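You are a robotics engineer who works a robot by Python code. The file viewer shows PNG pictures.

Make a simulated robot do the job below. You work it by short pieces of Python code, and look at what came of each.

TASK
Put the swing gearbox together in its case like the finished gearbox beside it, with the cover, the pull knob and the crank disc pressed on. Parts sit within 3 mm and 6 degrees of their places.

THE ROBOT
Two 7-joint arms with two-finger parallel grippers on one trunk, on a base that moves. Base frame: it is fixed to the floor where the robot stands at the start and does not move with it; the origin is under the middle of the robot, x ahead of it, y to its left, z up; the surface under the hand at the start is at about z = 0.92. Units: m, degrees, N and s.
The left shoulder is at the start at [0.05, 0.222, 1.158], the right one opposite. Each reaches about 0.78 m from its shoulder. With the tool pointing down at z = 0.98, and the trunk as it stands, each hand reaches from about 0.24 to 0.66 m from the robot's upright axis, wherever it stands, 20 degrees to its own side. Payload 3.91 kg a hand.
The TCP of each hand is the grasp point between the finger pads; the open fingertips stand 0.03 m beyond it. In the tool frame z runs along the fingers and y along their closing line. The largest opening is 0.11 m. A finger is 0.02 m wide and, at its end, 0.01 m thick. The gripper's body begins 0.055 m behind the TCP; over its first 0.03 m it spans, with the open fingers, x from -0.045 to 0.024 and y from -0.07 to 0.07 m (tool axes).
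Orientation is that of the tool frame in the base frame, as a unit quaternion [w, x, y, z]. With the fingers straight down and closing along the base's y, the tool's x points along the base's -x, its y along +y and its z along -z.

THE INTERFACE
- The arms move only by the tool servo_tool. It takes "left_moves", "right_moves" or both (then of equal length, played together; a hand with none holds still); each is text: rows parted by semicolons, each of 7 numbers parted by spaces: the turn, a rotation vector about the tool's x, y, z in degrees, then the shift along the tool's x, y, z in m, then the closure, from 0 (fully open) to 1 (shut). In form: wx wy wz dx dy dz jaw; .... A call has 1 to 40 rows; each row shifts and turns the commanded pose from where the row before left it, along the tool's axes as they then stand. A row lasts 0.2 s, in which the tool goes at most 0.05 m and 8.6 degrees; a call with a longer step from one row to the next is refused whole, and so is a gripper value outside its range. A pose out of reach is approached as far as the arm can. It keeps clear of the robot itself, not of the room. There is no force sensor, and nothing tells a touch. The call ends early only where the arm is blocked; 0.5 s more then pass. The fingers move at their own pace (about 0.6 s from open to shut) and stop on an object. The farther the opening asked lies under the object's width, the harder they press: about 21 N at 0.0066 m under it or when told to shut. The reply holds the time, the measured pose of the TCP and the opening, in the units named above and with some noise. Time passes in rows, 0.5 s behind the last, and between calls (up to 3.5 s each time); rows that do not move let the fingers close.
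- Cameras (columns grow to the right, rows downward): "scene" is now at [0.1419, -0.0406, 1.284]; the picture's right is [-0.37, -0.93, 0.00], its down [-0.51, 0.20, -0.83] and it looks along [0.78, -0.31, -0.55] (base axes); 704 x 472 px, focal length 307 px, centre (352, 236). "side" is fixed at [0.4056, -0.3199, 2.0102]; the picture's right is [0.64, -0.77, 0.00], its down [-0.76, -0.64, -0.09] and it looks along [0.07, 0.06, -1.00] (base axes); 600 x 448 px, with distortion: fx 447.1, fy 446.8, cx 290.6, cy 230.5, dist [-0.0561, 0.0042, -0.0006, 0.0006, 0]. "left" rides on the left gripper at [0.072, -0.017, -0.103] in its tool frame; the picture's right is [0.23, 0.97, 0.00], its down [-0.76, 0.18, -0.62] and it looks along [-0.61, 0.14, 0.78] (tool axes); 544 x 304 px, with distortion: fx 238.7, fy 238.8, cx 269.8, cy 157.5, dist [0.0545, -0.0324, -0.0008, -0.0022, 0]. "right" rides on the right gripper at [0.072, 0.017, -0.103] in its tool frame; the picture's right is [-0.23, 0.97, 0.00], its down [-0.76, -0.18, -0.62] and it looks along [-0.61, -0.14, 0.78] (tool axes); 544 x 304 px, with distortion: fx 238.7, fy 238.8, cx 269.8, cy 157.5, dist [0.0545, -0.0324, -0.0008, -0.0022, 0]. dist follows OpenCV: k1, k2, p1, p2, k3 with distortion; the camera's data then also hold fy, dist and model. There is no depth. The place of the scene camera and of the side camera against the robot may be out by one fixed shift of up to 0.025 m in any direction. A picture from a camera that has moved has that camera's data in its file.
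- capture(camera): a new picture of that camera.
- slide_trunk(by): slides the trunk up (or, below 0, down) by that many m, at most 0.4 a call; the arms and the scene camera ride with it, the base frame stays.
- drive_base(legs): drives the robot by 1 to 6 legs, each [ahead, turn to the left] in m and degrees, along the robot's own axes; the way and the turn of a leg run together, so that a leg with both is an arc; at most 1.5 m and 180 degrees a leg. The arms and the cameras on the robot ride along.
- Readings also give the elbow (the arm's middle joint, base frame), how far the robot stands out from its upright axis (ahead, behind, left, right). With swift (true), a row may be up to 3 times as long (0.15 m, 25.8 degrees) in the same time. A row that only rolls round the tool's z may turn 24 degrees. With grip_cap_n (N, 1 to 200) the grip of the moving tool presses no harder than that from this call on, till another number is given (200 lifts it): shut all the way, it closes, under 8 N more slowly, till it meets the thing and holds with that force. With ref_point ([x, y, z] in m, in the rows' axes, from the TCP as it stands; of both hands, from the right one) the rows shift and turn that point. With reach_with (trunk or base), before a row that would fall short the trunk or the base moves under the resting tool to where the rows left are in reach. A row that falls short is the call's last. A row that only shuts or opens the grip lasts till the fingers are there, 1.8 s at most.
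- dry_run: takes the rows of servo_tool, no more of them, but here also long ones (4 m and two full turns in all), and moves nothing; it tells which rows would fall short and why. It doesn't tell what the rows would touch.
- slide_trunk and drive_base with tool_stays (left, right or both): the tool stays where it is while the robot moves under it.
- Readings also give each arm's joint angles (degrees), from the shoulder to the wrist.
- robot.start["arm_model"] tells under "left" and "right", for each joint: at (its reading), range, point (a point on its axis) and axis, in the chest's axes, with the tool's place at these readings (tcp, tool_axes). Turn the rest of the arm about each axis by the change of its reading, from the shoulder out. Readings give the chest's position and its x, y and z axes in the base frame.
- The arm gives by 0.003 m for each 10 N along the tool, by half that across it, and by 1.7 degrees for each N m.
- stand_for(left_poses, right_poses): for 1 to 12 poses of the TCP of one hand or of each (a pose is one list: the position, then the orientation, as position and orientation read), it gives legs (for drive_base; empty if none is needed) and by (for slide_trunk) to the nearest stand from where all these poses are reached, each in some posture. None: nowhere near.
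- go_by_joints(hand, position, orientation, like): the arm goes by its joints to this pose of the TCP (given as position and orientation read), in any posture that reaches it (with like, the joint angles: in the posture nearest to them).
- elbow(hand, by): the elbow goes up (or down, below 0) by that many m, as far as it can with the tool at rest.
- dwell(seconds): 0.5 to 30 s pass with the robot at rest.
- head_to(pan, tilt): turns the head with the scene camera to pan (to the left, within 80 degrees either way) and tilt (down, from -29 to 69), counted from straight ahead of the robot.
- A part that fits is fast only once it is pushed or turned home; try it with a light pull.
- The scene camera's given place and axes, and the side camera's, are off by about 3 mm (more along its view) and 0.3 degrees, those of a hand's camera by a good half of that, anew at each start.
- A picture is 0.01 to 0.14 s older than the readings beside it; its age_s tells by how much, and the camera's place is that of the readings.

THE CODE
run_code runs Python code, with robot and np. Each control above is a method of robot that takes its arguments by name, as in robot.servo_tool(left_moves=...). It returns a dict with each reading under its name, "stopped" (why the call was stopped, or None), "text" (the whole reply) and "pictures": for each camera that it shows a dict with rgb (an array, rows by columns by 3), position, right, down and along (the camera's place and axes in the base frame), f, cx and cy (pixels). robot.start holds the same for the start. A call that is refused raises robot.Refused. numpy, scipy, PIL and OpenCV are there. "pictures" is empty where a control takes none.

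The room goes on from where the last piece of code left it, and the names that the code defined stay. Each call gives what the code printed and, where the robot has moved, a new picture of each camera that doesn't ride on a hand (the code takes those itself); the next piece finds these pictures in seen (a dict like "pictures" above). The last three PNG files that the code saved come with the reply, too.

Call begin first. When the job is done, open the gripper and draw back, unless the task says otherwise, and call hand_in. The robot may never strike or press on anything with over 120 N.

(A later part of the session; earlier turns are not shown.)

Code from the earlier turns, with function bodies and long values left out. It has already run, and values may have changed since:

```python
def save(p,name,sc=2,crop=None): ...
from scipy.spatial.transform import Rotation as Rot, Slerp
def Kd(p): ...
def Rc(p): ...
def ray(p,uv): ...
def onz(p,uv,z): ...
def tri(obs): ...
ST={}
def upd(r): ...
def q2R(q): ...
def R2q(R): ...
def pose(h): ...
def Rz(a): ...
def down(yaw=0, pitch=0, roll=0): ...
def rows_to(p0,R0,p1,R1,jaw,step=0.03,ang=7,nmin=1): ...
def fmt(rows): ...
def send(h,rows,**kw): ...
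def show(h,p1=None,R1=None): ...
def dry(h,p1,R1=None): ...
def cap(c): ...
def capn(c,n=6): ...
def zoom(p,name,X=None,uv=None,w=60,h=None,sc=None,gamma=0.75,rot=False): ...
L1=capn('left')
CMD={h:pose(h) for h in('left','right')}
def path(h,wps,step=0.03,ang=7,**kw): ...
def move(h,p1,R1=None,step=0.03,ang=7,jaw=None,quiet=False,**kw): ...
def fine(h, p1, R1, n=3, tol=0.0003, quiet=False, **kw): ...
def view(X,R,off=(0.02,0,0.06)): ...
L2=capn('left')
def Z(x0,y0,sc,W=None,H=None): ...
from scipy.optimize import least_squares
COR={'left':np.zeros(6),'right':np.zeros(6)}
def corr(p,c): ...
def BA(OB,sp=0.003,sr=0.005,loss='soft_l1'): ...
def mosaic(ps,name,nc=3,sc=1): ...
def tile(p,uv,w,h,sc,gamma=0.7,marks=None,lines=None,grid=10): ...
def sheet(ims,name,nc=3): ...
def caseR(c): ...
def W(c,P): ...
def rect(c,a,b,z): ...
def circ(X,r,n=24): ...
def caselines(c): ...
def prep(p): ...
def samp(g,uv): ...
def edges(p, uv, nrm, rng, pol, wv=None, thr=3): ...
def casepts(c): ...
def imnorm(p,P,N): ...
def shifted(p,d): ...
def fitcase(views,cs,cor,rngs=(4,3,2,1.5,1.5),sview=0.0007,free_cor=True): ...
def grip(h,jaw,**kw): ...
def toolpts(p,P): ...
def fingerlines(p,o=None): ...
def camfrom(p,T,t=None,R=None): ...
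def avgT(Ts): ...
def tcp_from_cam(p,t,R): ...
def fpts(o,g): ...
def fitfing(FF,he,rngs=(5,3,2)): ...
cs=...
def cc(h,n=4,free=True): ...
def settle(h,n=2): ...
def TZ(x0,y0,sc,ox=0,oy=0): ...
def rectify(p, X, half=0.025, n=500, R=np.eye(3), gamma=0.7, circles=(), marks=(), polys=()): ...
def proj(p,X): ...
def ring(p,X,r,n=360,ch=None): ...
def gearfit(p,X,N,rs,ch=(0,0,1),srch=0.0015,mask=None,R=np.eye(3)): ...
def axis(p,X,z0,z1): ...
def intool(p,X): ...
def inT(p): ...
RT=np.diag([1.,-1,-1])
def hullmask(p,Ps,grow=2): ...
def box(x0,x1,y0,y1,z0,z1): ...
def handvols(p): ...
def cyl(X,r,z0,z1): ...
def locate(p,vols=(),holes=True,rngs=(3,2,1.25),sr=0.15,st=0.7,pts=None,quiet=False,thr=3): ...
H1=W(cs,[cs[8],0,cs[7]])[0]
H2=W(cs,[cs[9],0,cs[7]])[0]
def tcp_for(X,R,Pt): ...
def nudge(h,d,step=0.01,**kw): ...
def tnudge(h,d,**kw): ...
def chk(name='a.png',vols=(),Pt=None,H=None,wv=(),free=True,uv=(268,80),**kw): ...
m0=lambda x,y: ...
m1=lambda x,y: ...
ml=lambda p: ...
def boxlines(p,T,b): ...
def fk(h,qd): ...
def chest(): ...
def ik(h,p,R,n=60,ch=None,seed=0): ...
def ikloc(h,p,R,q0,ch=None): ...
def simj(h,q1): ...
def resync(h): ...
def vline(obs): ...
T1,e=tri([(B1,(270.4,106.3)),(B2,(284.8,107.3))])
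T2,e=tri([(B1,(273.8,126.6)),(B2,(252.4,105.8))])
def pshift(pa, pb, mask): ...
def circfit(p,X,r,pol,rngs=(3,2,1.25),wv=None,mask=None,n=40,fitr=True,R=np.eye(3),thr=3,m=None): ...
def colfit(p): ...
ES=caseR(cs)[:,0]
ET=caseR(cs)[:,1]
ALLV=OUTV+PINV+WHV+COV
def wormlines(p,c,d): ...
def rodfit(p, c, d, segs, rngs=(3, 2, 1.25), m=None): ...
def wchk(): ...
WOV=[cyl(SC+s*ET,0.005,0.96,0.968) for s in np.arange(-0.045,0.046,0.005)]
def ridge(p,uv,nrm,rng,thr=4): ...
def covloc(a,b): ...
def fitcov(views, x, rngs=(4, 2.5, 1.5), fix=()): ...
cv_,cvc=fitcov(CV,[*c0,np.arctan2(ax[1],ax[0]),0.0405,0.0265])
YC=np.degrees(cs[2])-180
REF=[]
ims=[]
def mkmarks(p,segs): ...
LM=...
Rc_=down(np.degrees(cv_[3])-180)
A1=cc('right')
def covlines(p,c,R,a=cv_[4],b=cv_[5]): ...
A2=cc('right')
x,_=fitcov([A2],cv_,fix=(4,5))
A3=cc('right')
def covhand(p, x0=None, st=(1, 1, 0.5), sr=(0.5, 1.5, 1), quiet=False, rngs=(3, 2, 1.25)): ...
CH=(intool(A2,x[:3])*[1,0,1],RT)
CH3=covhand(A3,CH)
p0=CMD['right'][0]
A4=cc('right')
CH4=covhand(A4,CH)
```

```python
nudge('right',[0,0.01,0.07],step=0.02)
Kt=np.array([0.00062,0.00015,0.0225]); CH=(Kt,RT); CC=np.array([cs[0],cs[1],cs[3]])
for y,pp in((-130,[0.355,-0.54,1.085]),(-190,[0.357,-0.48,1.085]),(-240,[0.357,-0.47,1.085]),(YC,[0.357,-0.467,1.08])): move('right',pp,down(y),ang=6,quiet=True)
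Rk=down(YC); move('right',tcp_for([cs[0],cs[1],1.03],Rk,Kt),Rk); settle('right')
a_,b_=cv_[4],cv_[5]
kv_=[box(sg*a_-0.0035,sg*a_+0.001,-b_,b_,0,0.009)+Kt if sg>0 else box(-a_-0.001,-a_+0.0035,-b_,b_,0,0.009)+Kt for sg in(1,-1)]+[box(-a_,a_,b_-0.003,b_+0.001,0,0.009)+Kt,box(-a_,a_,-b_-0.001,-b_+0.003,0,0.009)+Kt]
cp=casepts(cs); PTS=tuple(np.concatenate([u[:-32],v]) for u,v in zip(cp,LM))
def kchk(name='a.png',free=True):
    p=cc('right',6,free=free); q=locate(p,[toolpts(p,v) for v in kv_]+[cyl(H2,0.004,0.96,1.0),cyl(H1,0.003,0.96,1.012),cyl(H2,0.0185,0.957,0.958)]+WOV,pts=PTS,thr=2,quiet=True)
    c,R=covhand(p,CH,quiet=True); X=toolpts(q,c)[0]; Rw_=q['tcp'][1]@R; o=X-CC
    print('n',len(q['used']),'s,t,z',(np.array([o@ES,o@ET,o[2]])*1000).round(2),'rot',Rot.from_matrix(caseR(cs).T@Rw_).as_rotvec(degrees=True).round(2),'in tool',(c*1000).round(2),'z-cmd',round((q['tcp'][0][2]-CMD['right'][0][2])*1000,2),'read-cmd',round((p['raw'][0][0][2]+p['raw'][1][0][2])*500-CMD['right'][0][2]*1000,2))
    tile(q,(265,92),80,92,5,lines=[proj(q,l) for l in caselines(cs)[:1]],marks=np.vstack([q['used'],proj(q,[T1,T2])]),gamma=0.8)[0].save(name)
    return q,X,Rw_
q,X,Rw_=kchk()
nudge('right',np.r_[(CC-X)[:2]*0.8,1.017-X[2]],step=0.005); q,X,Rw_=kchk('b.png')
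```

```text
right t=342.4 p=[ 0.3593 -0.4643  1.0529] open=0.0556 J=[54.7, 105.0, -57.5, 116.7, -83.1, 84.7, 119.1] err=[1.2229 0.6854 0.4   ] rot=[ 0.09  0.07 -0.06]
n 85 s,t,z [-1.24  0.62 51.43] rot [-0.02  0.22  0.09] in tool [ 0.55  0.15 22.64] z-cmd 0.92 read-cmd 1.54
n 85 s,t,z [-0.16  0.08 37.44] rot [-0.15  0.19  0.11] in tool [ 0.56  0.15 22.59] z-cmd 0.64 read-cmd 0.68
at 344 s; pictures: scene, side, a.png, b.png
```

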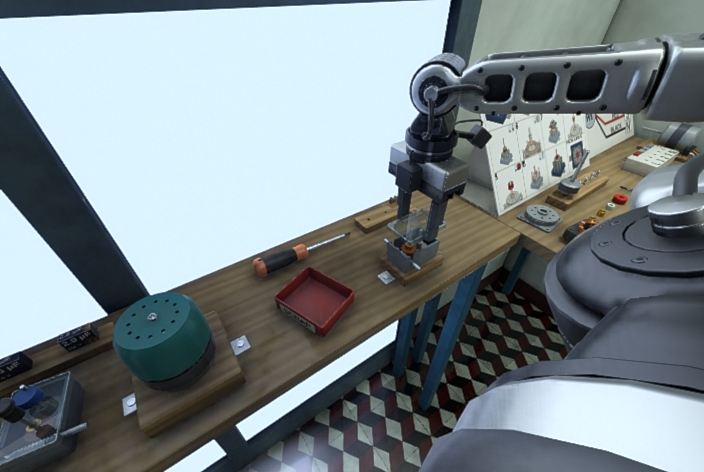

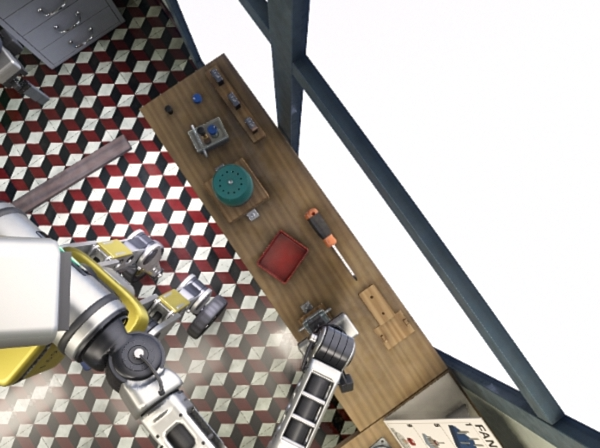

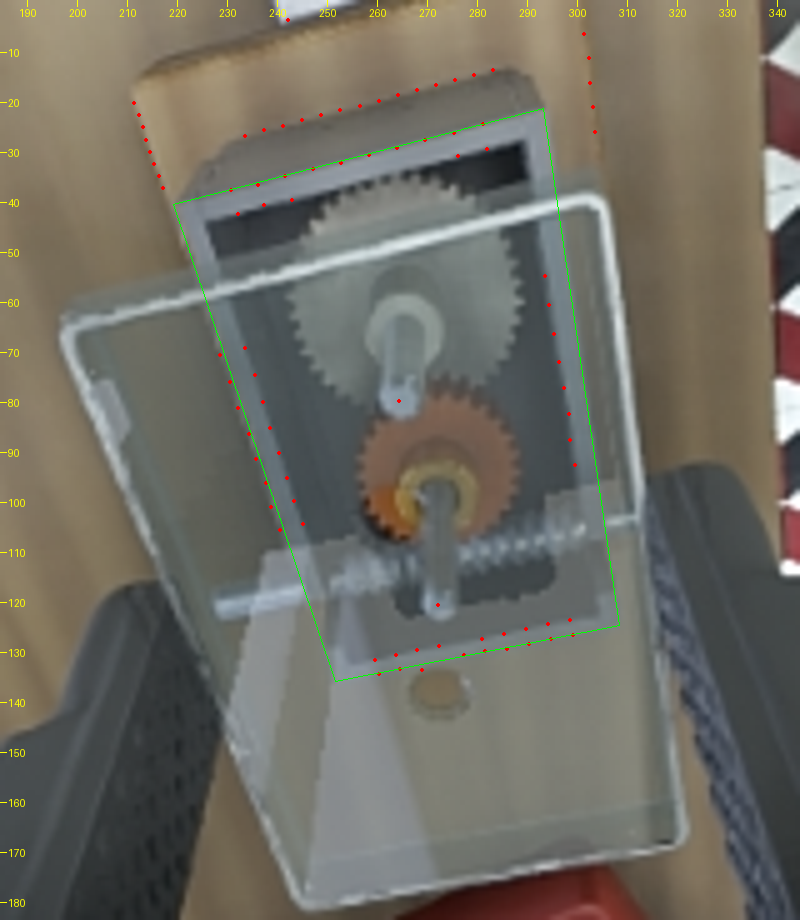

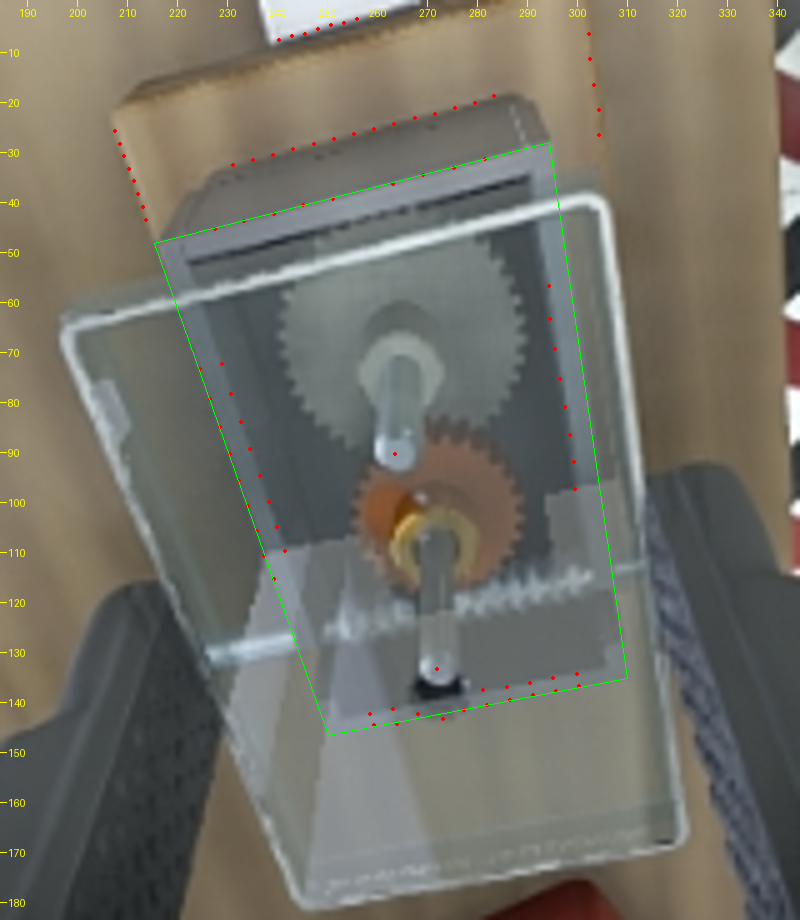

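```python
for zt in(1.014,1.011,1.007,1.003,1.0,0.997,0.993,0.990):
    e=(CC-X)[:2]; e=e*0.7 if np.linalg.norm(e)>0.0003 else e*0
    nudge('right',np.r_[e,zt-X[2]],step=0.002); q,X,Rw_=kchk()
    if q['tcp'][0][2]-CMD['right'][0][2]>0.002 or np.linalg.norm(Rot.from_matrix(caseR(cs).T@Rw_).as_rotvec(degrees=True))>1.2: break
```

```text
n 82 s,t,z [-0.13  0.22 35.23] rot [-0.18  0.17  0.02] in tool [ 0.57  0.16 22.58] z-cmd 1.2 read-cmd 1.88
n 73 s,t,z [-0.23  0.25 31.42] rot [-0.19  0.19  0.11] in tool [ 0.57  0.16 22.58] z-cmd 0.96 read-cmd 1.47
n 74 s,t,z [-0.23  0.29 27.86] rot [-0.3   0.11  0.08] in tool [ 0.57  0.15 22.58] z-cmd 1.17 read-cmd 1.62
n 74 s,t,z [-0.36 -0.6  23.93] rot [-0.28  0.16  0.02] in tool [ 0.56  0.15 22.57] z-cmd 1.43 read-cmd 1.16
n 69 s,t,z [ 0.15  0.27 20.63] rot [-0.27  0.21  0.1 ] in tool [ 0.55  0.13 22.62] z-cmd 1.45 read-cmd 1.36
n 63 s,t,z [-0.25 -0.24 17.17] rot [-0.2   0.21  0.12] in tool [ 0.53  0.13 22.62] z-cmd 0.95 read-cmd 0.6
n 56 s,t,z [-0.1  -0.39 13.33] rot [-0.19  0.19  0.14] in tool [ 0.56  0.15 22.56] z-cmd 0.56 read-cmd -0.37
n 43 s,t,z [ 0.4   0.78 10.79] rot [-0.36  0.18  0.06] in tool [ 0.57  0.15 22.58] z-cmd 0.72 read-cmd 0.82
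at 354 s; pictures: scene, side, a.png
```

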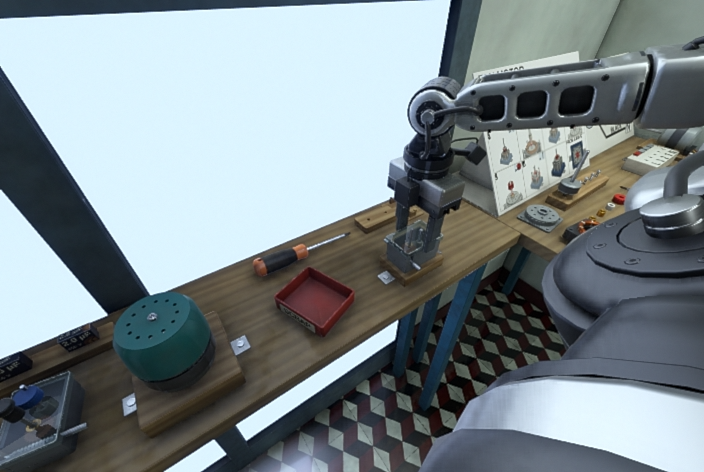

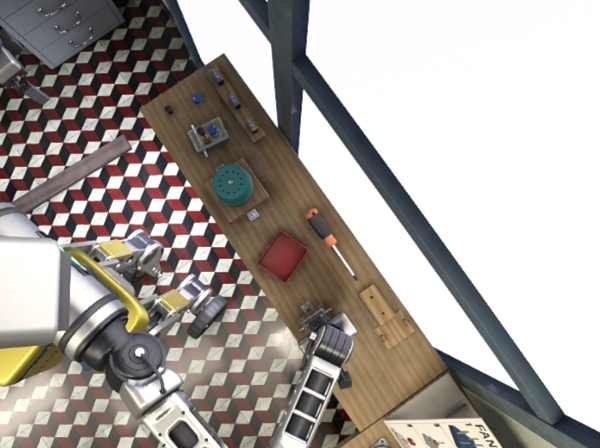

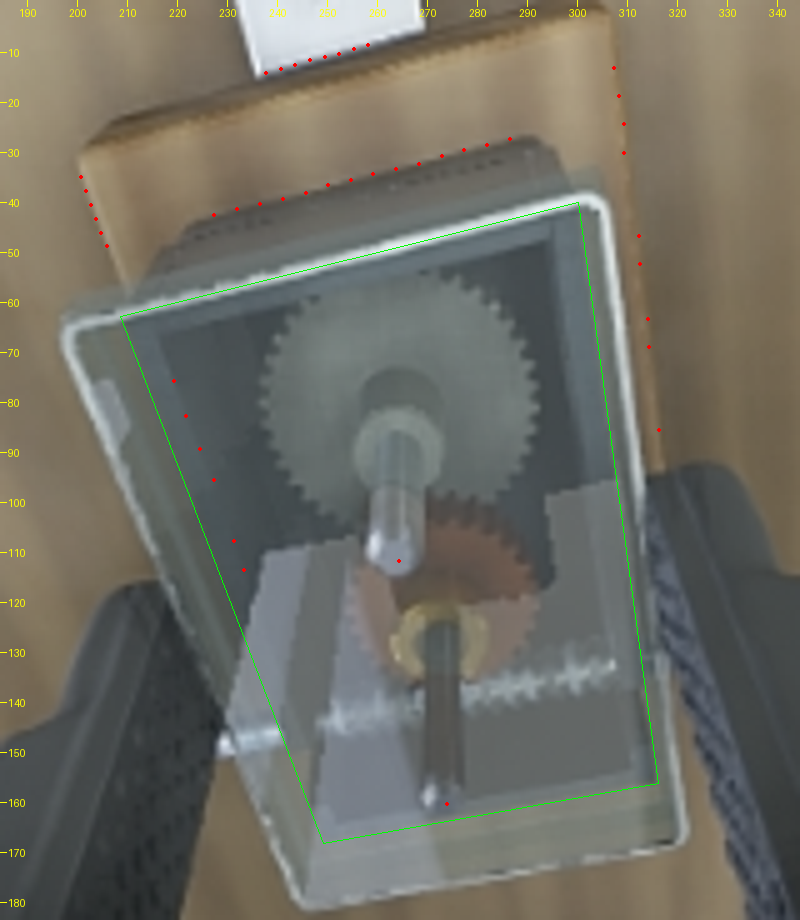

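```python
for i in range(3):
    e=(CC-X)[:2]
    if np.linalg.norm(e)<0.0003: break
    nudge('right',np.r_[e*0.5,0],step=0.002); q,X,Rw_=kchk()
print('down')
for i in range(5):
    nudge('right',[0,0,-0.0015],step=0.0015); q,X,Rw_=kchk(free=False)
    if q['tcp'][0][2]-CMD['right'][0][2]>0.0027 or np.linalg.norm(Rot.from_matrix(caseR(cs).T@Rw_).as_rotvec(degrees=True))>1.2: break
```

```text
n 44 s,t,z [-0.08 -0.5  11.1 ] rot [-0.2   0.18  0.14] in tool [ 0.56  0.15 22.59] z-cmd 1.03 read-cmd 0.99
n 46 s,t,z [-0.12 -0.29 11.03] rot [-0.27  0.18  0.08] in tool [ 0.56  0.15 22.58] z-cmd 0.96 read-cmd 0.99
n 46 s,t,z [-0.15 -0.3  11.  ] rot [-0.27  0.18  0.1 ] in tool [ 0.56  0.15 22.6 ] z-cmd 0.94 read-cmd 0.99
down
n 41 s,t,z [-0.13 -0.36  9.53] rot [-0.27  0.2   0.16] in tool [ 0.56  0.15 22.57] z-cmd 0.95 read-cmd 1.14
n 43 s,t,z [-0.15 -0.39  7.9 ] rot [-0.23  0.2   0.18] in tool [ 0.56  0.16 22.54] z-cmd 0.79 read-cmd 0.86
n 42 s,t,z [-0.15 -0.44  6.85] rot [-0.22  0.22  0.2 ] in tool [ 0.57  0.15 22.56] z-cmd 1.25 read-cmd 1.23
n 41 s,t,z [-0.18 -0.27  5.  ] rot [-0.28  0.28  0.17] in tool [ 0.58  0.17 22.52] z-cmd 0.86 read-cmd 0.75
n 42 s,t,z [-0.28 -0.22  3.38] rot [-0.23  0.18  0.14] in tool [ 0.59  0.15 22.52] z-cmd 0.74 read-cmd 0.71
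at 362 s; pictures: scene, side, a.png
```

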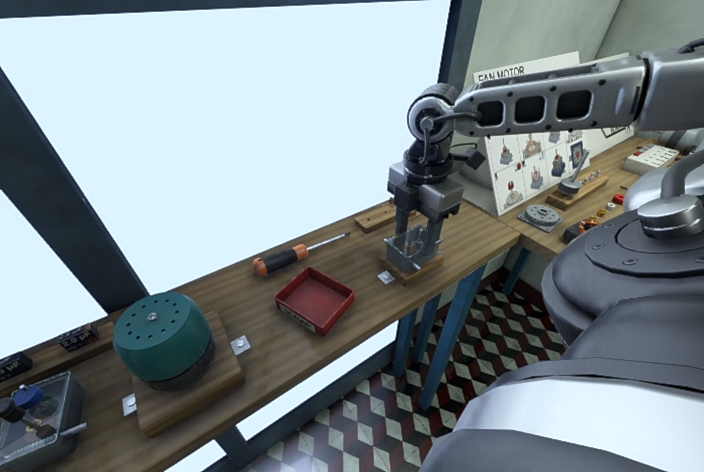

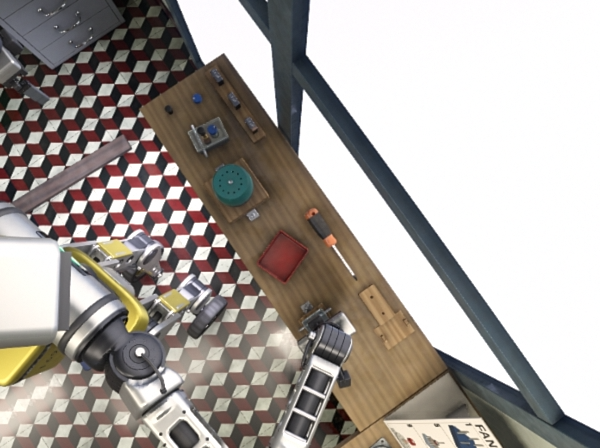

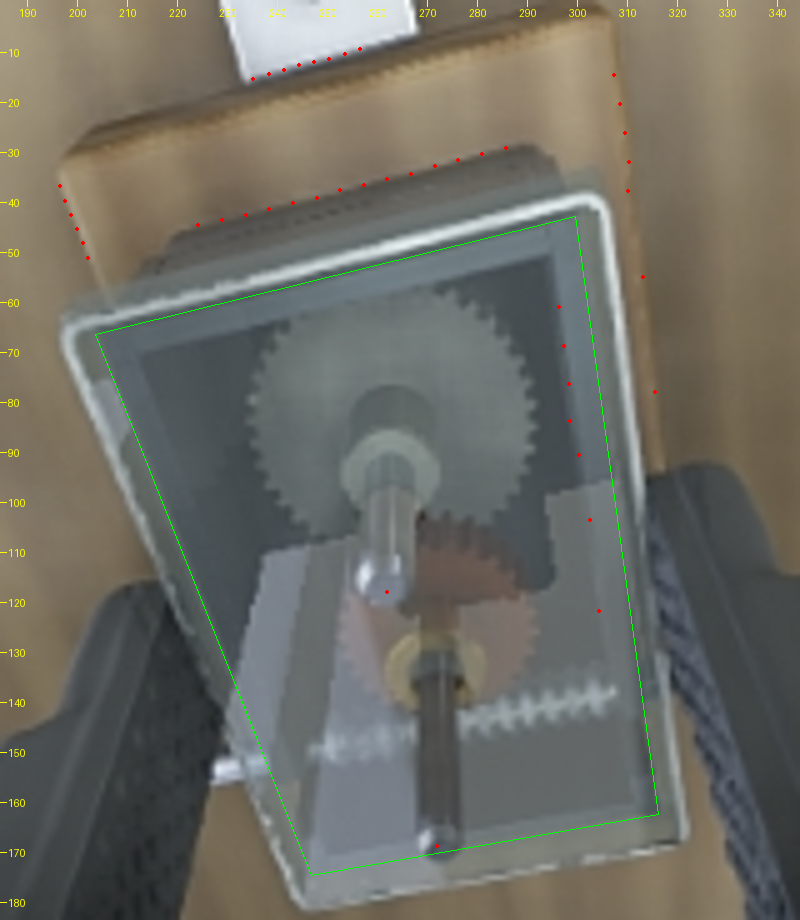

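```python
for i in range(8):
    nudge('right',[0,0,-0.001],step=0.001); q,X,Rw_=kchk(free=False)
    c,_=covhand(q,CH,quiet=True)
    if q['tcp'][0][2]-CMD['right'][0][2]>0.007 or c[2]<0.021 or np.linalg.norm(Rot.from_matrix(caseR(cs).T@Rw_).as_rotvec(degrees=True))>1.5: break
```

```text
n 43 s,t,z [-0.28 -0.18  2.29] rot [-0.22  0.24  0.15] in tool [ 0.58  0.15 22.48] z-cmd 0.62 read-cmd 0.45
n 46 s,t,z [-0.3  -0.05  2.55] rot [0.01 0.09 0.16] in tool [ 0.58  0.18 22.45] z-cmd 1.84 read-cmd 2.18
n 46 s,t,z [-0.28 -0.04  2.59] rot [-0.03  0.07  0.15] in tool [ 0.59  0.17 22.44] z-cmd 2.88 read-cmd 3.18
n 46 s,t,z [-0.28 -0.04  2.58] rot [-0.04  0.05  0.15] in tool [ 0.59  0.17 22.43] z-cmd 3.85 read-cmd 4.18
n 46 s,t,z [-0.27 -0.04  2.6 ] rot [-0.03  0.06  0.15] in tool [ 0.59  0.17 22.43] z-cmd 4.87 read-cmd 5.18
n 46 s,t,z [-0.27 -0.04  2.57] rot [-0.02  0.09  0.15] in tool [ 0.59  0.17 22.44] z-cmd 5.85 read-cmd 6.18
n 46 s,t,z [-0.29 -0.07  2.54] rot [0.02 0.05 0.15] in tool [ 0.59  0.17 22.43] z-cmd 6.81 read-cmd 7.17
n 47 s,t,z [-0.29 -0.13  2.55] rot [ 0.08 -0.02  0.18] in tool [ 0.57  0.18 22.44] z-cmd 7.83 read-cmd 8.17
at 369 s; pictures: scene, side, a.png
```

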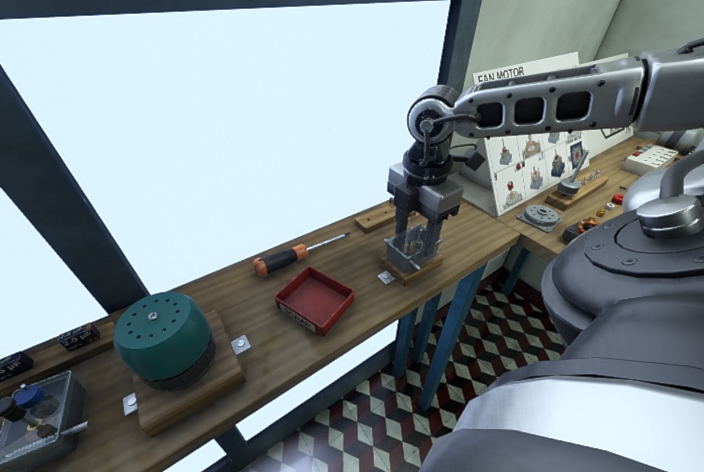

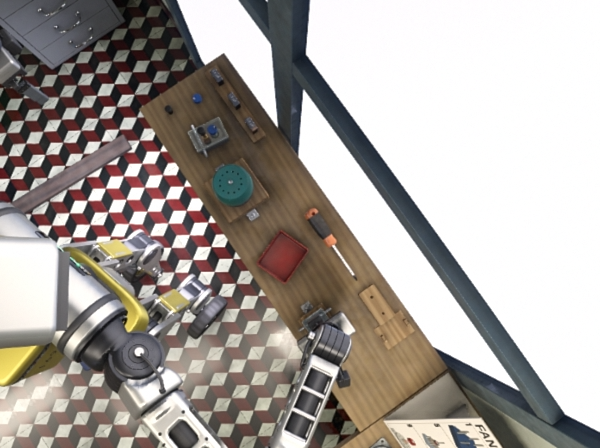

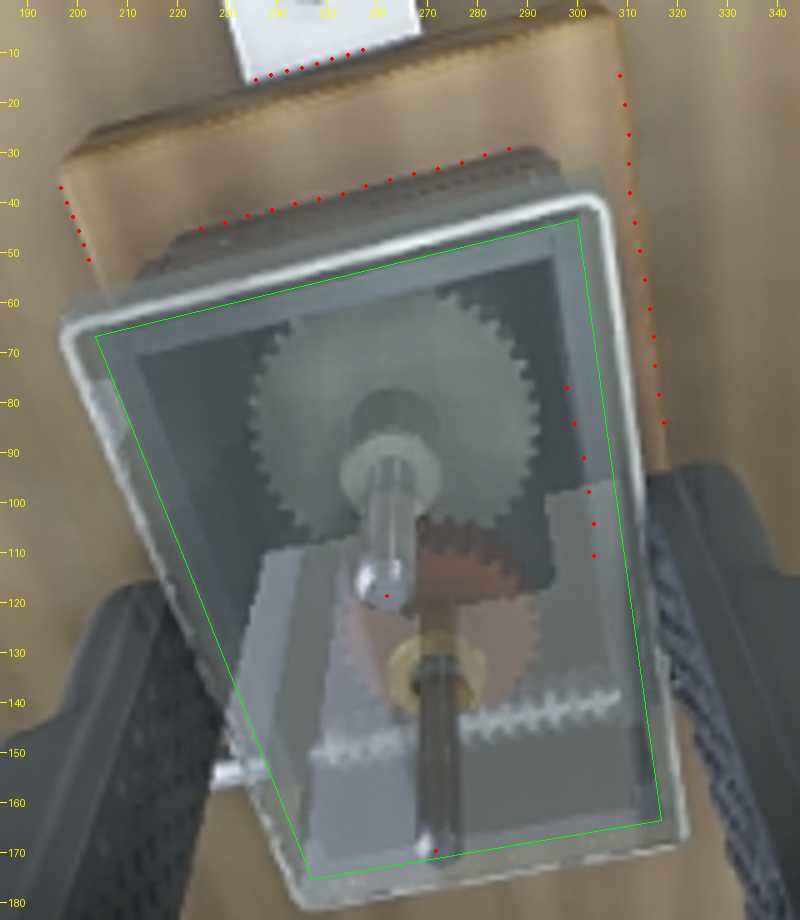

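```python
nudge('right',[0,0,0.007],step=0.002); q,X,Rw_=kchk(free=False)
for i in range(2):
    nudge('right',[0,0,0.0009],step=0.001); q,X,Rw_=kchk(free=False)
```

```text
n 48 s,t,z [-0.26 -0.06  2.5 ] rot [-0.06  0.05  0.17] in tool [ 0.55  0.18 22.43] z-cmd 0.77 read-cmd 1.18
n 47 s,t,z [-0.24  0.    2.61] rot [-0.16  0.07  0.14] in tool [ 0.54  0.19 22.45] z-cmd 0.0 read-cmd 0.45
n 46 s,t,z [-0.26 -0.03  2.57] rot [-0.26 -0.03  0.16] in tool [ 0.55  0.17 22.46] z-cmd -0.93 read-cmd -0.45
at 372 s; pictures: scene, side, a.png
```

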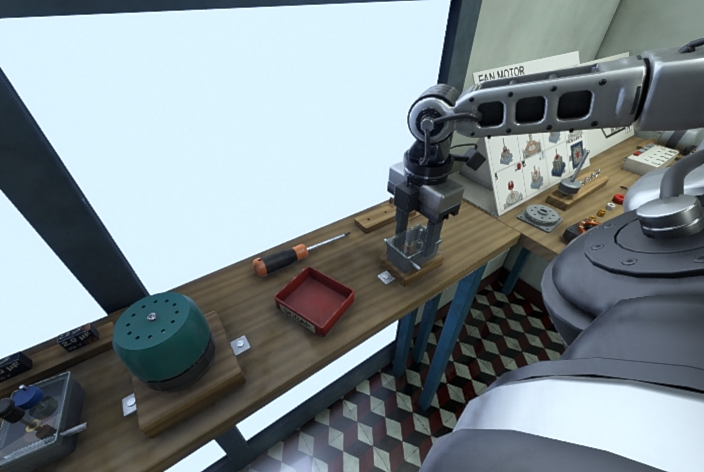

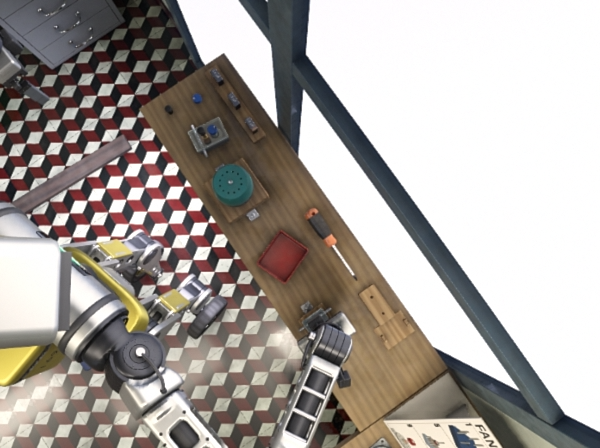

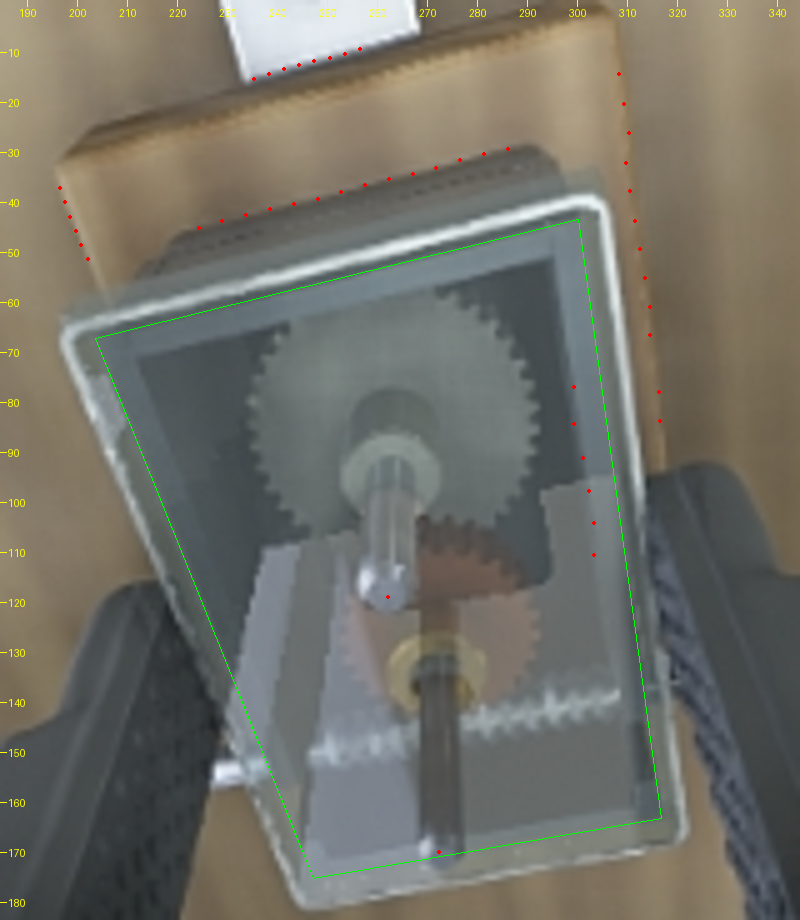

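```python
nudge('right',[0,0,0.001],step=0.001); q,X,Rw_=kchk(free=False)
nudge('right',[0,0,-0.0045],step=0.0015); q,X,Rw_=kchk(free=False)
nudge('right',[0,0,0.0017],step=0.0015)
grip('right',0.36,grip_cap_n=200); nudge('right',[0,0,0.06],step=0.015); grip('right',0.0)
B1=locate(cc('right'),pts=LM)
x,_=fitcov([B1],[cs[0],cs[1],cs[3]+0.0025,cs[2],a_,b_],fix=(4,5)); print((x[:3]-CC)*1000)
tile(B1,(268,70),70,70,6,marks=proj(B1,[T1,T2]))[0].save('a.png')
```

```text
n 37 s,t,z [-0.37  0.29  5.31] rot [-0.5  -0.07  0.14] in tool [ 0.53  0.15 22.54] z-cmd 0.89 read-cmd 0.77
n 41 s,t,z [-0.68  0.34  2.08] rot [-0.34 -0.09  0.12] in tool [ 0.55  0.16 22.46] z-cmd 2.08 read-cmd 2.2
right opening 0.0701
right opening 0.1099
locate: n 40 med 0.074 shift mm [0.688  0.0925 0.3518] rot [-0.0119 -0.0451 -0.0045]
cover [ 0.358  -0.4653  0.9812] -105.2 [41.3481 27.2392] med 0.08 n 85
[0.1881 0.2022 1.8755]
at 380 s; pictures: scene, side, a.png
```

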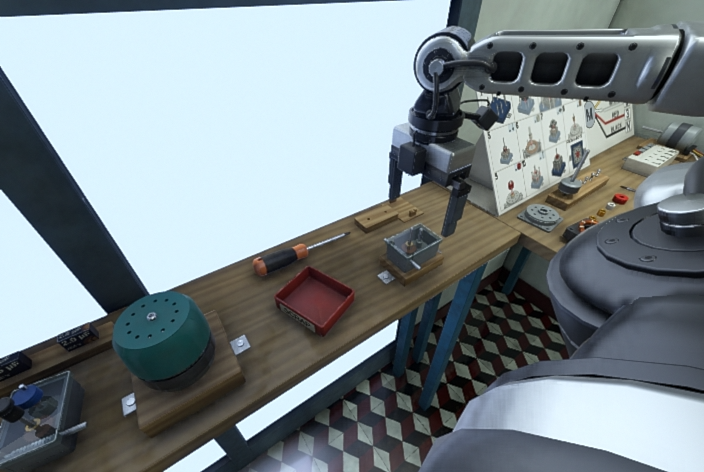

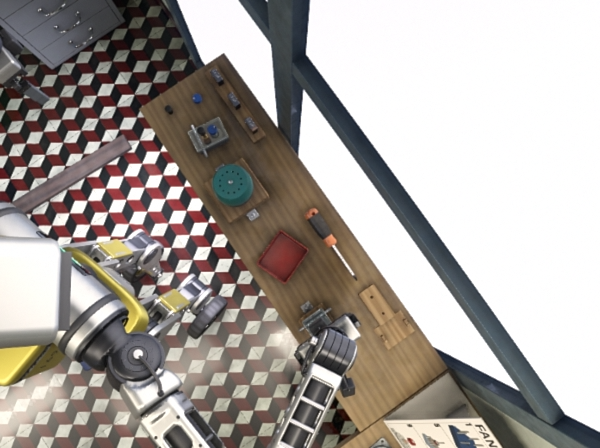

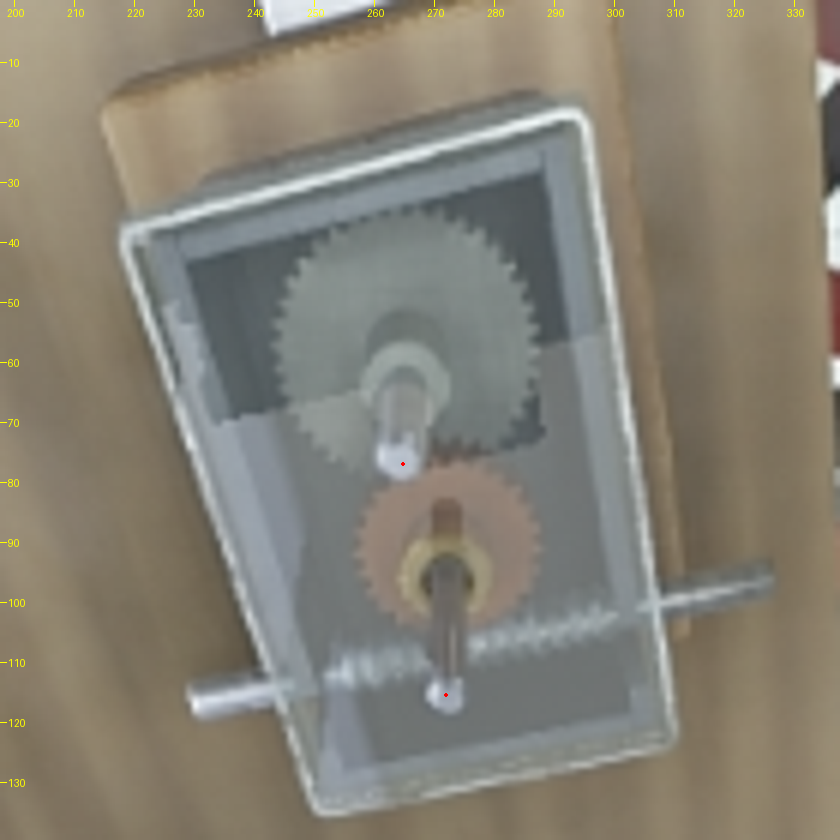

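```python
grip('right',0.36)
e=intool(B1,x[:3]); tnudge('right',[e[0]-0.0006,e[1]-0.0001,e[2]-0.030],step=0.015)
A2=locate(cc('right'),pts=LM); x,_=fitcov([A2],x,fix=(4,5)); e=intool(A2,x[:3]); print(e*1000,(x[:3]-CC)*1000)
tnudge('right',[(e[0]-0.0006)*0.7,(e[1]-0.0001)*0.7,e[2]-0.0225],step=0.004)
q,X,Rw_=kchk()
grip('right',0.46); grip('right',1.0,grip_cap_n=22); q,X,Rw_=kchk()
print('press')
nudge('right',np.r_[(CC-X)[:2]*0.6,-0.001],step=0.001); q,X,Rw_=kchk(free=False)
for i in range(4):
    nudge('right',[0,0,-0.0015],step=0.001); q,X,Rw_=kchk(free=False)
```

```text
right opening 0.0699
locate: n 46 med 0.12 shift mm [-0.0078  0.6743  0.2811] rot [-0.0001  0.0037  0.0078]
cover [ 0.358  -0.4654  0.9813] -105.24 [41.3481 27.2392] med 0.09 n 83
[ 1.8341  0.5568 29.6106] [0.2263 0.103  1.9393]
n 48 s,t,z [-0.2   0.01  2.  ] rot [0.07 0.19 0.24] in tool [ 0.86 -0.15 22.68] z-cmd 0.91 read-cmd 1.21
right opening 0.059
right opening 0.0553
n 47 s,t,z [-0.1  -0.29  2.3 ] rot [-0.03  0.07  0.2 ] in tool [ 0.91  0.17 22.41] z-cmd 0.94 read-cmd 1.11
press
n 44 s,t,z [-0.36 -0.09  2.33] rot [0.04 0.04 0.19] in tool [ 0.9   0.17 22.43] z-cmd 1.99 read-cmd 2.32
n 45 s,t,z [-0.35 -0.11  2.34] rot [0.03 0.03 0.2 ] in tool [ 0.91  0.18 22.43] z-cmd 3.49 read-cmd 3.81
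n 46 s,t,z [-0.29 -0.14  2.42] rot [0.05 0.07 0.21] in tool [ 0.87  0.18 22.43] z-cmd 5.08 read-cmd 5.3
n 46 s,t,z [-0.28 -0.16  2.44] rot [-0.12  0.07  0.28] in tool [ 0.83  0.17 22.39] z-cmd 6.55 read-cmd 6.74
n 47 s,t,z [-0.31 -0.05  2.35] rot [-0.07  0.02  0.19] in tool [ 0.82  0.16 22.39] z-cmd 7.96 read-cmd 8.22
at 392 s; pictures: scene, side, a.png
```

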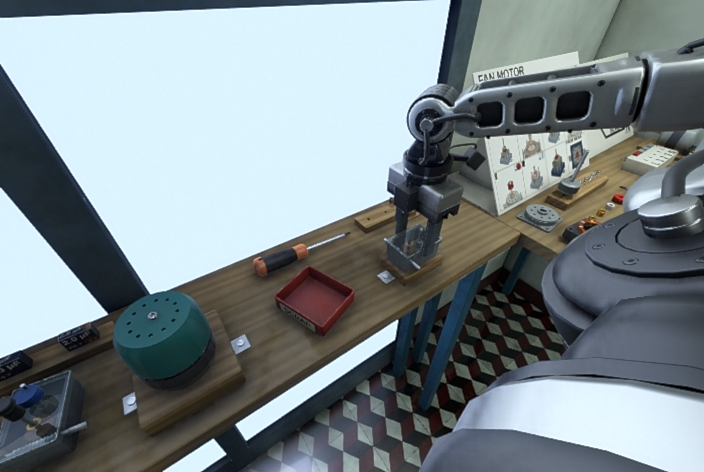

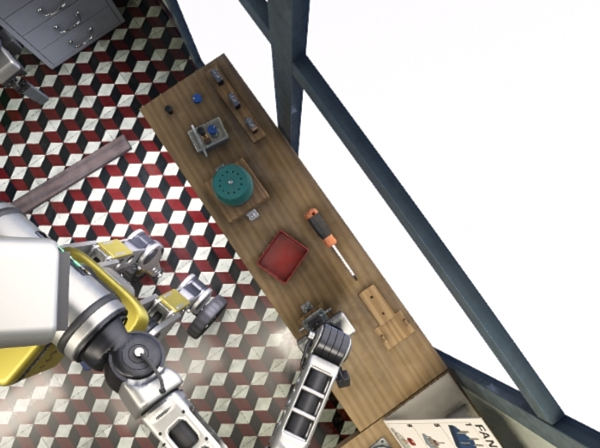

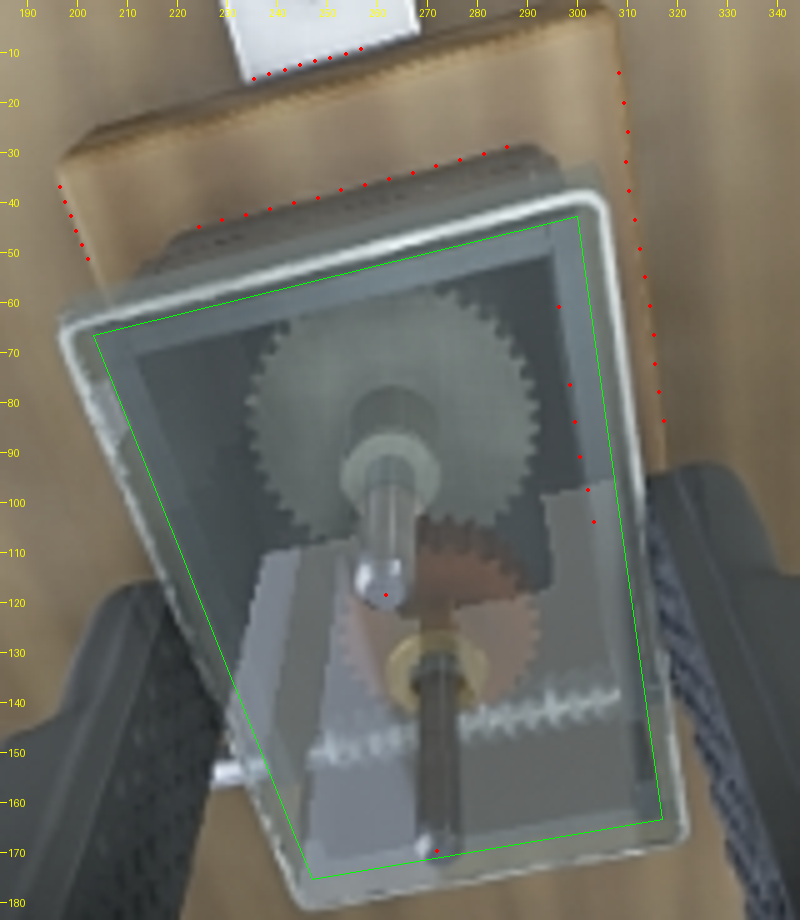

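```python
nudge('right',[0,0,0.007],step=0.002); q,X,Rw_=kchk(free=False)
nudge('right',[0,0,0.0007],step=0.0007); q,X,Rw_=kchk(free=False)
nudge('right',[0,0,0.0006],step=0.0007); q,X,Rw_=kchk(free=False)
held=(X[2]-CC[2])<0.0029; print('held',held)
nudge('right',[0,0,-0.005],step=0.0015); q,X,Rw_=kchk(free=False)
nudge('right',[0,0,0.003],step=0.0015); q,X,Rw_=kchk(free=False)
if held:
    grip('right',0.36,grip_cap_n=200); nudge('right',[0,0,0.06],step=0.015); grip('right',0.0)
    B1=locate(cc('right'),pts=LM)
    x,_=fitcov([B1],[cs[0],cs[1],cs[3]+0.0025,cs[2],a_,b_],fix=(4,5)); print((x[:3]-CC)*1000)
    tile(B1,(268,70),70,70,6,marks=proj(B1,[T1,T2]))[0].save('a.png')
```

```text
n 47 s,t,z [-0.29 -0.06  2.39] rot [-0.11  0.08  0.19] in tool [ 0.83  0.15 22.32] z-cmd 0.93 read-cmd 1.23
n 47 s,t,z [-0.26 -0.06  2.43] rot [-0.16  0.08  0.26] in tool [ 0.84  0.15 22.32] z-cmd 0.27 read-cmd 0.53
n 47 s,t,z [-0.29 -0.06  2.37] rot [-0.17  0.08  0.26] in tool [ 0.82  0.16 22.37] z-cmd -0.33 read-cmd -0.06
held True
n 47 s,t,z [-0.31 -0.08  2.35] rot [-0.08 -0.01  0.2 ] in tool [ 0.83  0.16 22.36] z-cmd 4.64 read-cmd 4.93
n 47 s,t,z [-0.3  -0.05  2.37] rot [-0.09  0.05  0.2 ] in tool [ 0.82  0.16 22.39] z-cmd 1.69 read-cmd 1.94
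right opening 0.0701
right opening 0.1098
locate: n 38 med 0.082 shift mm [0.0955 0.5168 0.1948] rot [ 0.0279 -0.0047  0.008 ]
cover [ 0.3579 -0.4653  0.9816] -105.22 [41.3481 27.2392] med 0.09 n 85
[0.1462 0.242  2.3082]
at 401 s; pictures: scene, side, a.png
```

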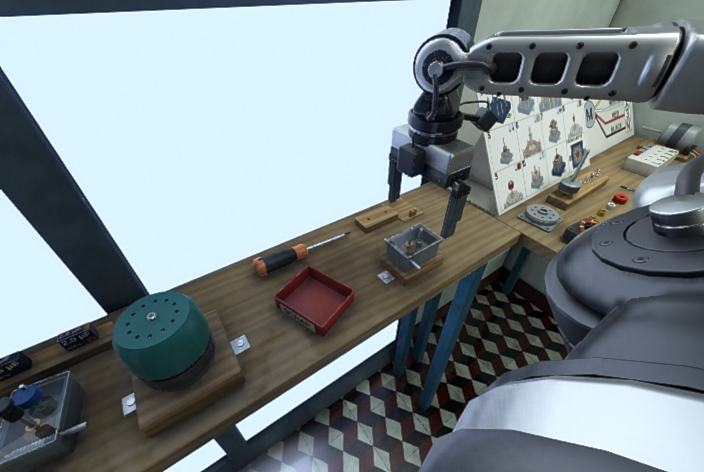

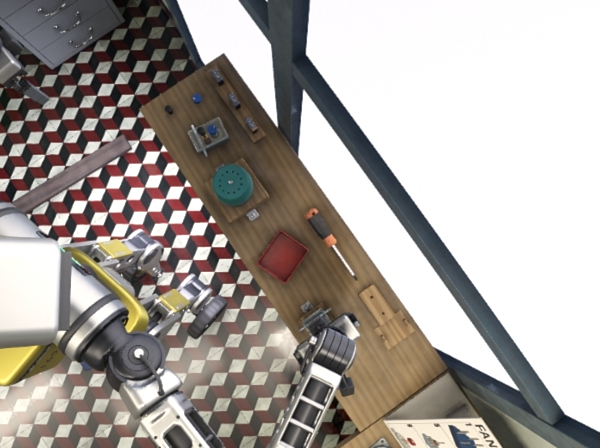

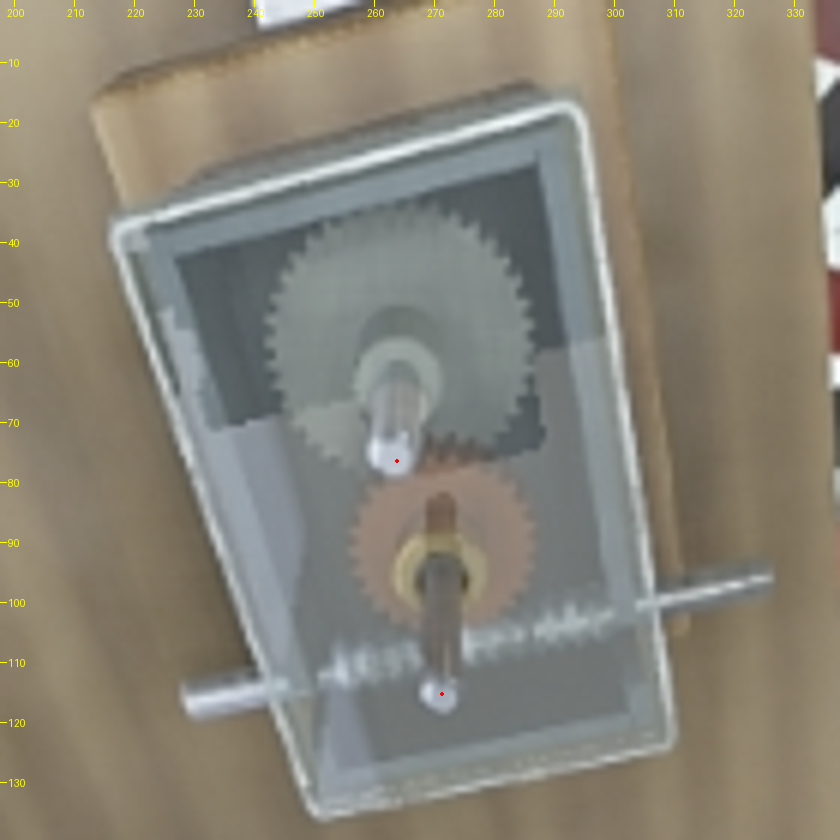

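```python
move('right',[0.357,-0.465,1.09],down(YC),quiet=True)
for y in(-230,-170,-105): move('right',[0.38,-0.44,1.10],down(y),ang=8,quiet=True)
show('right')
targets=dict(case=([0.36,-0.456,1.04],down(-105)),case2=([0.354,-0.479,1.02],down(-105)),knob=([0.522,0.165,0.965],down(-40)),disc=([0.594,0.135,0.953],down(-40)),dischi=([0.594,0.135,1.08],down(-40)))
for hd,bx,by in((12,0.071,0),(18,0.071,0),(24,0.071,0),(15,0.10,0.008)):
    print('heading',hd,bx)
    for k,(p,R) in targets.items():
        print('  ',k,*ikloc('right',p,R,[90,60,-90,70,-80,85,-80],(np.array([bx,by,1.229]),Rz(hd))))
Lc=[corr(p,COR['left']) for p in(L1,L2)]
print(tri([(Lc[0],(803/2.5,314/2.5)),(Lc[1],(800/2,117/2))]),tri([(Lc[0],(812.5/2.5,317/2.5)),(Lc[1],(808/2,121.5/2))]))
```

```text
right t=407.9 p=[ 0.3811 -0.4394  1.101 ] open=0.1098 J=[57.5, 97.5, -46.5, 115.6, -81.5, 98.2, -55.0]
heading 12 0.071
   case 0.0 [ 82. 124. -86. 123. -88.  86. -64.]
   case2 0.0 [ 82. 125. -90. 119. -89.  82. -69.]
   knob 0.0 [ 81.  -3. -91.  63. -98.  85. -62.]
   disc 0.0 [ 80.  -4. -90.  46. -98.  84. -78.]
   dischi 0.0 [ 100.   -3. -102.   49.  -74.   87.  -77.]
heading 18 0.071
   case 0.0 [ 84. 135. -88. 124. -88.  86. -68.]
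   case2 0.0 [ 75. 135. -90. 120. -86.  76. -73.]
   knob 0.0 [ 81.   6. -91.  72. -98.  85. -56.]
   disc 0.0 [  85.    7. -100.   58.  -89.   79.  -71.]
   dischi 0.0 [ 103.    8. -105.   61.  -73.   85.  -72.]
heading 24 0.071
   case 0.0 [ 84. 145. -89. 123. -87.  85. -73.]
   case2 0.0 [ 36. 144. -90. 119. -60.  43. -90.]
   knob 0.0 [ 85.  15. -97.  80. -93.  81. -51.]
   disc 0.0 [  86.   18. -101.   68.  -89.   77.  -65.]
   dischi 0.0 [ 103.   18. -104.   70.  -75.   85.  -66.]
heading 15 0.1
   case 0.0 [ 84. 136. -88. 125. -88.  86. -70.]
   case2 0.0 [ 75. 136. -90. 121. -86.  75. -76.]
   knob 0.0 [ 81.   5. -92.  77. -98.  85. -52.]
   disc 0.0 [ 81.   7. -92.  65. -97.  83. -67.]
   dischi 0.0 [ 103.    7. -103.   67.  -74.   85.  -67.]
(array([0.5904, 0.1274, 0.9315]), [array([0., 0.]), array([-0.1, -0. ])]) (array([0.5876, 0.1299, 0.9386]), [array([-0.4, -0.3]), array([0.7, 0.2])])
at 408 s; pictures: scene, side
```

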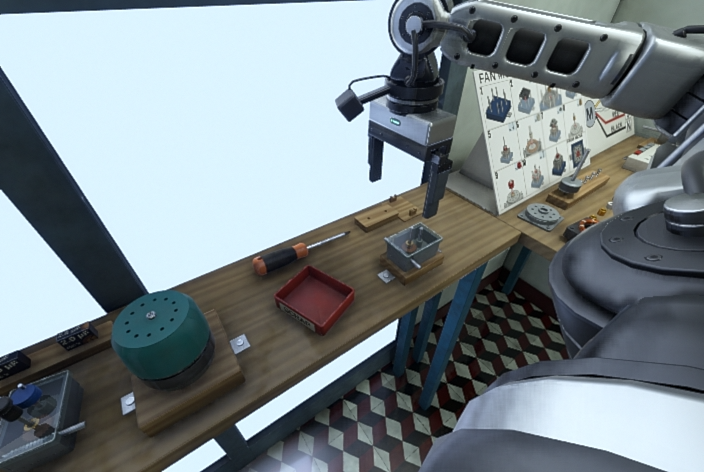

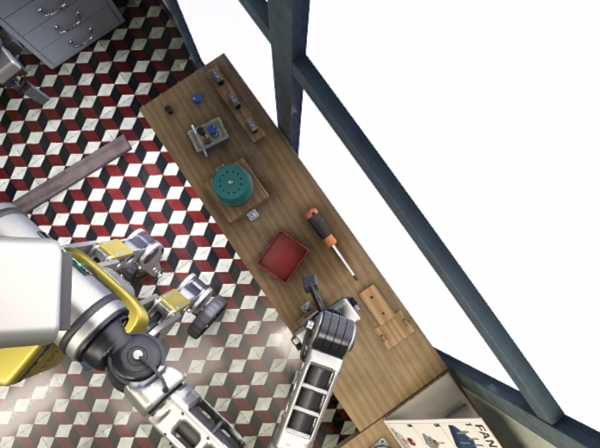

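```python
nudge('right',[0,0,0.03])
r=upd(robot.drive_base(legs=[[0,14]])); print(r['stopped'],ST['robot x, y, heading'],ST['right_position'],ST['left_position'])
settle('right'); resync('right'); resync('left'); robot.head_to(pan=-5,tilt=45)
print(dry('right',[0.53,0.12,1.12],down(-40)))
```

```text
None [0.0689, -0.0009, 13.9] [0.4769, -0.3508, 1.1312] [0.2797, 0.3924, 1.1797]
every row is in reach
at 413 s; pictures: scene, side
```

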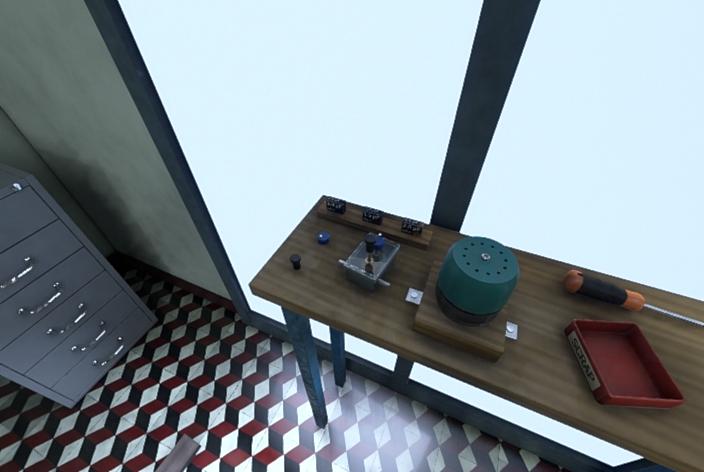

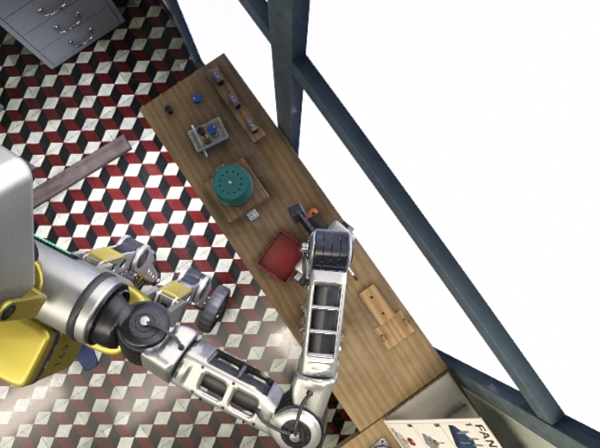

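```python
move('right',[0.50,-0.12,1.13],down(-60)); move('right',[0.53,0.05,1.12],down(-25))
MC0=np.array([0.536,0.037,0.98]); MV=[]
for yaw,pit,off in [(-25,0,(0.0,0,0.085)),(-25,20,(0.0,0,0.085)),(-75,15,(0.0,0,0.085)),(-114,10,(0.0,0,0.085))]:
    Rv=down(yaw,pit); pv=view(MC0,Rv,off); t=dry('right',pv,Rv)
    if 'every row' not in t: print(yaw,pit,t); continue
    move('right',pv,Rv); settle('right'); MV.append(cc('right'))
ims=[]
for p in MV:
    im,o=tile(p,proj(p,MC0)[0],66,66,6,grid=20); ims.append(im); print(o)
sheet(ims,'a.png',2)
```

```text
right t=415.0 p=[ 0.5003 -0.1201  1.1315] open=0.1098 J=[92.0, 54.1, -73.8, 114.2, -81.4, 105.9, -44.6] err=[ 0.3 -0.1  1.5] rot=[-0.26  0.02 -0.1 ]
right t=416.6 p=[0.5303 0.0504 1.1205] open=0.1098 J=[94.4, 21.7, -80.4, 88.5, -86.3, 101.6, -73.7] err=[0.3 0.4 0.5] rot=[-0.39 -0.15  0.18]
right t=417.5 p=[0.5368 0.0358 1.0676] open=0.1098 J=[88.9, 25.0, -83.2, 91.3, -90.8, 96.3, -75.0] err=[ 0.8 -1.2  2.6] rot=[0.05 0.22 0.04]
right t=419.1 p=[0.5115 0.0491 1.061 ] open=0.1098 J=[92.5, 19.1, -91.7, 103.0, -105.1, 99.4, -58.5] err=[ 1.8479 -0.1862  1.1261] rot=[-0.01 -0.41 -0.08]
right t=421.5 p=[0.5315 0.0574 1.0623] open=0.1098 J=[94.5, 12.8, -94.1, 83.0, -90.5, 101.6, -21.5] err=[ 1.1939 -0.85    0.1963] rot=[-0.02  0.23 -0.2 ]
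right t=423.7 p=[0.542  0.0502 1.0639] open=0.1098 J=[92.7, 16.0, -90.9, 78.7, -85.5, 100.4, 11.0] err=[-0.0035 -0.284   0.1913] rot=[-0.18  0.14 -0.19]
(203, 17, 6)
(202, 18, 6)
(203, 18, 6)
(203, 18, 6)
at 424 s; pictures: scene, side, a.png
```

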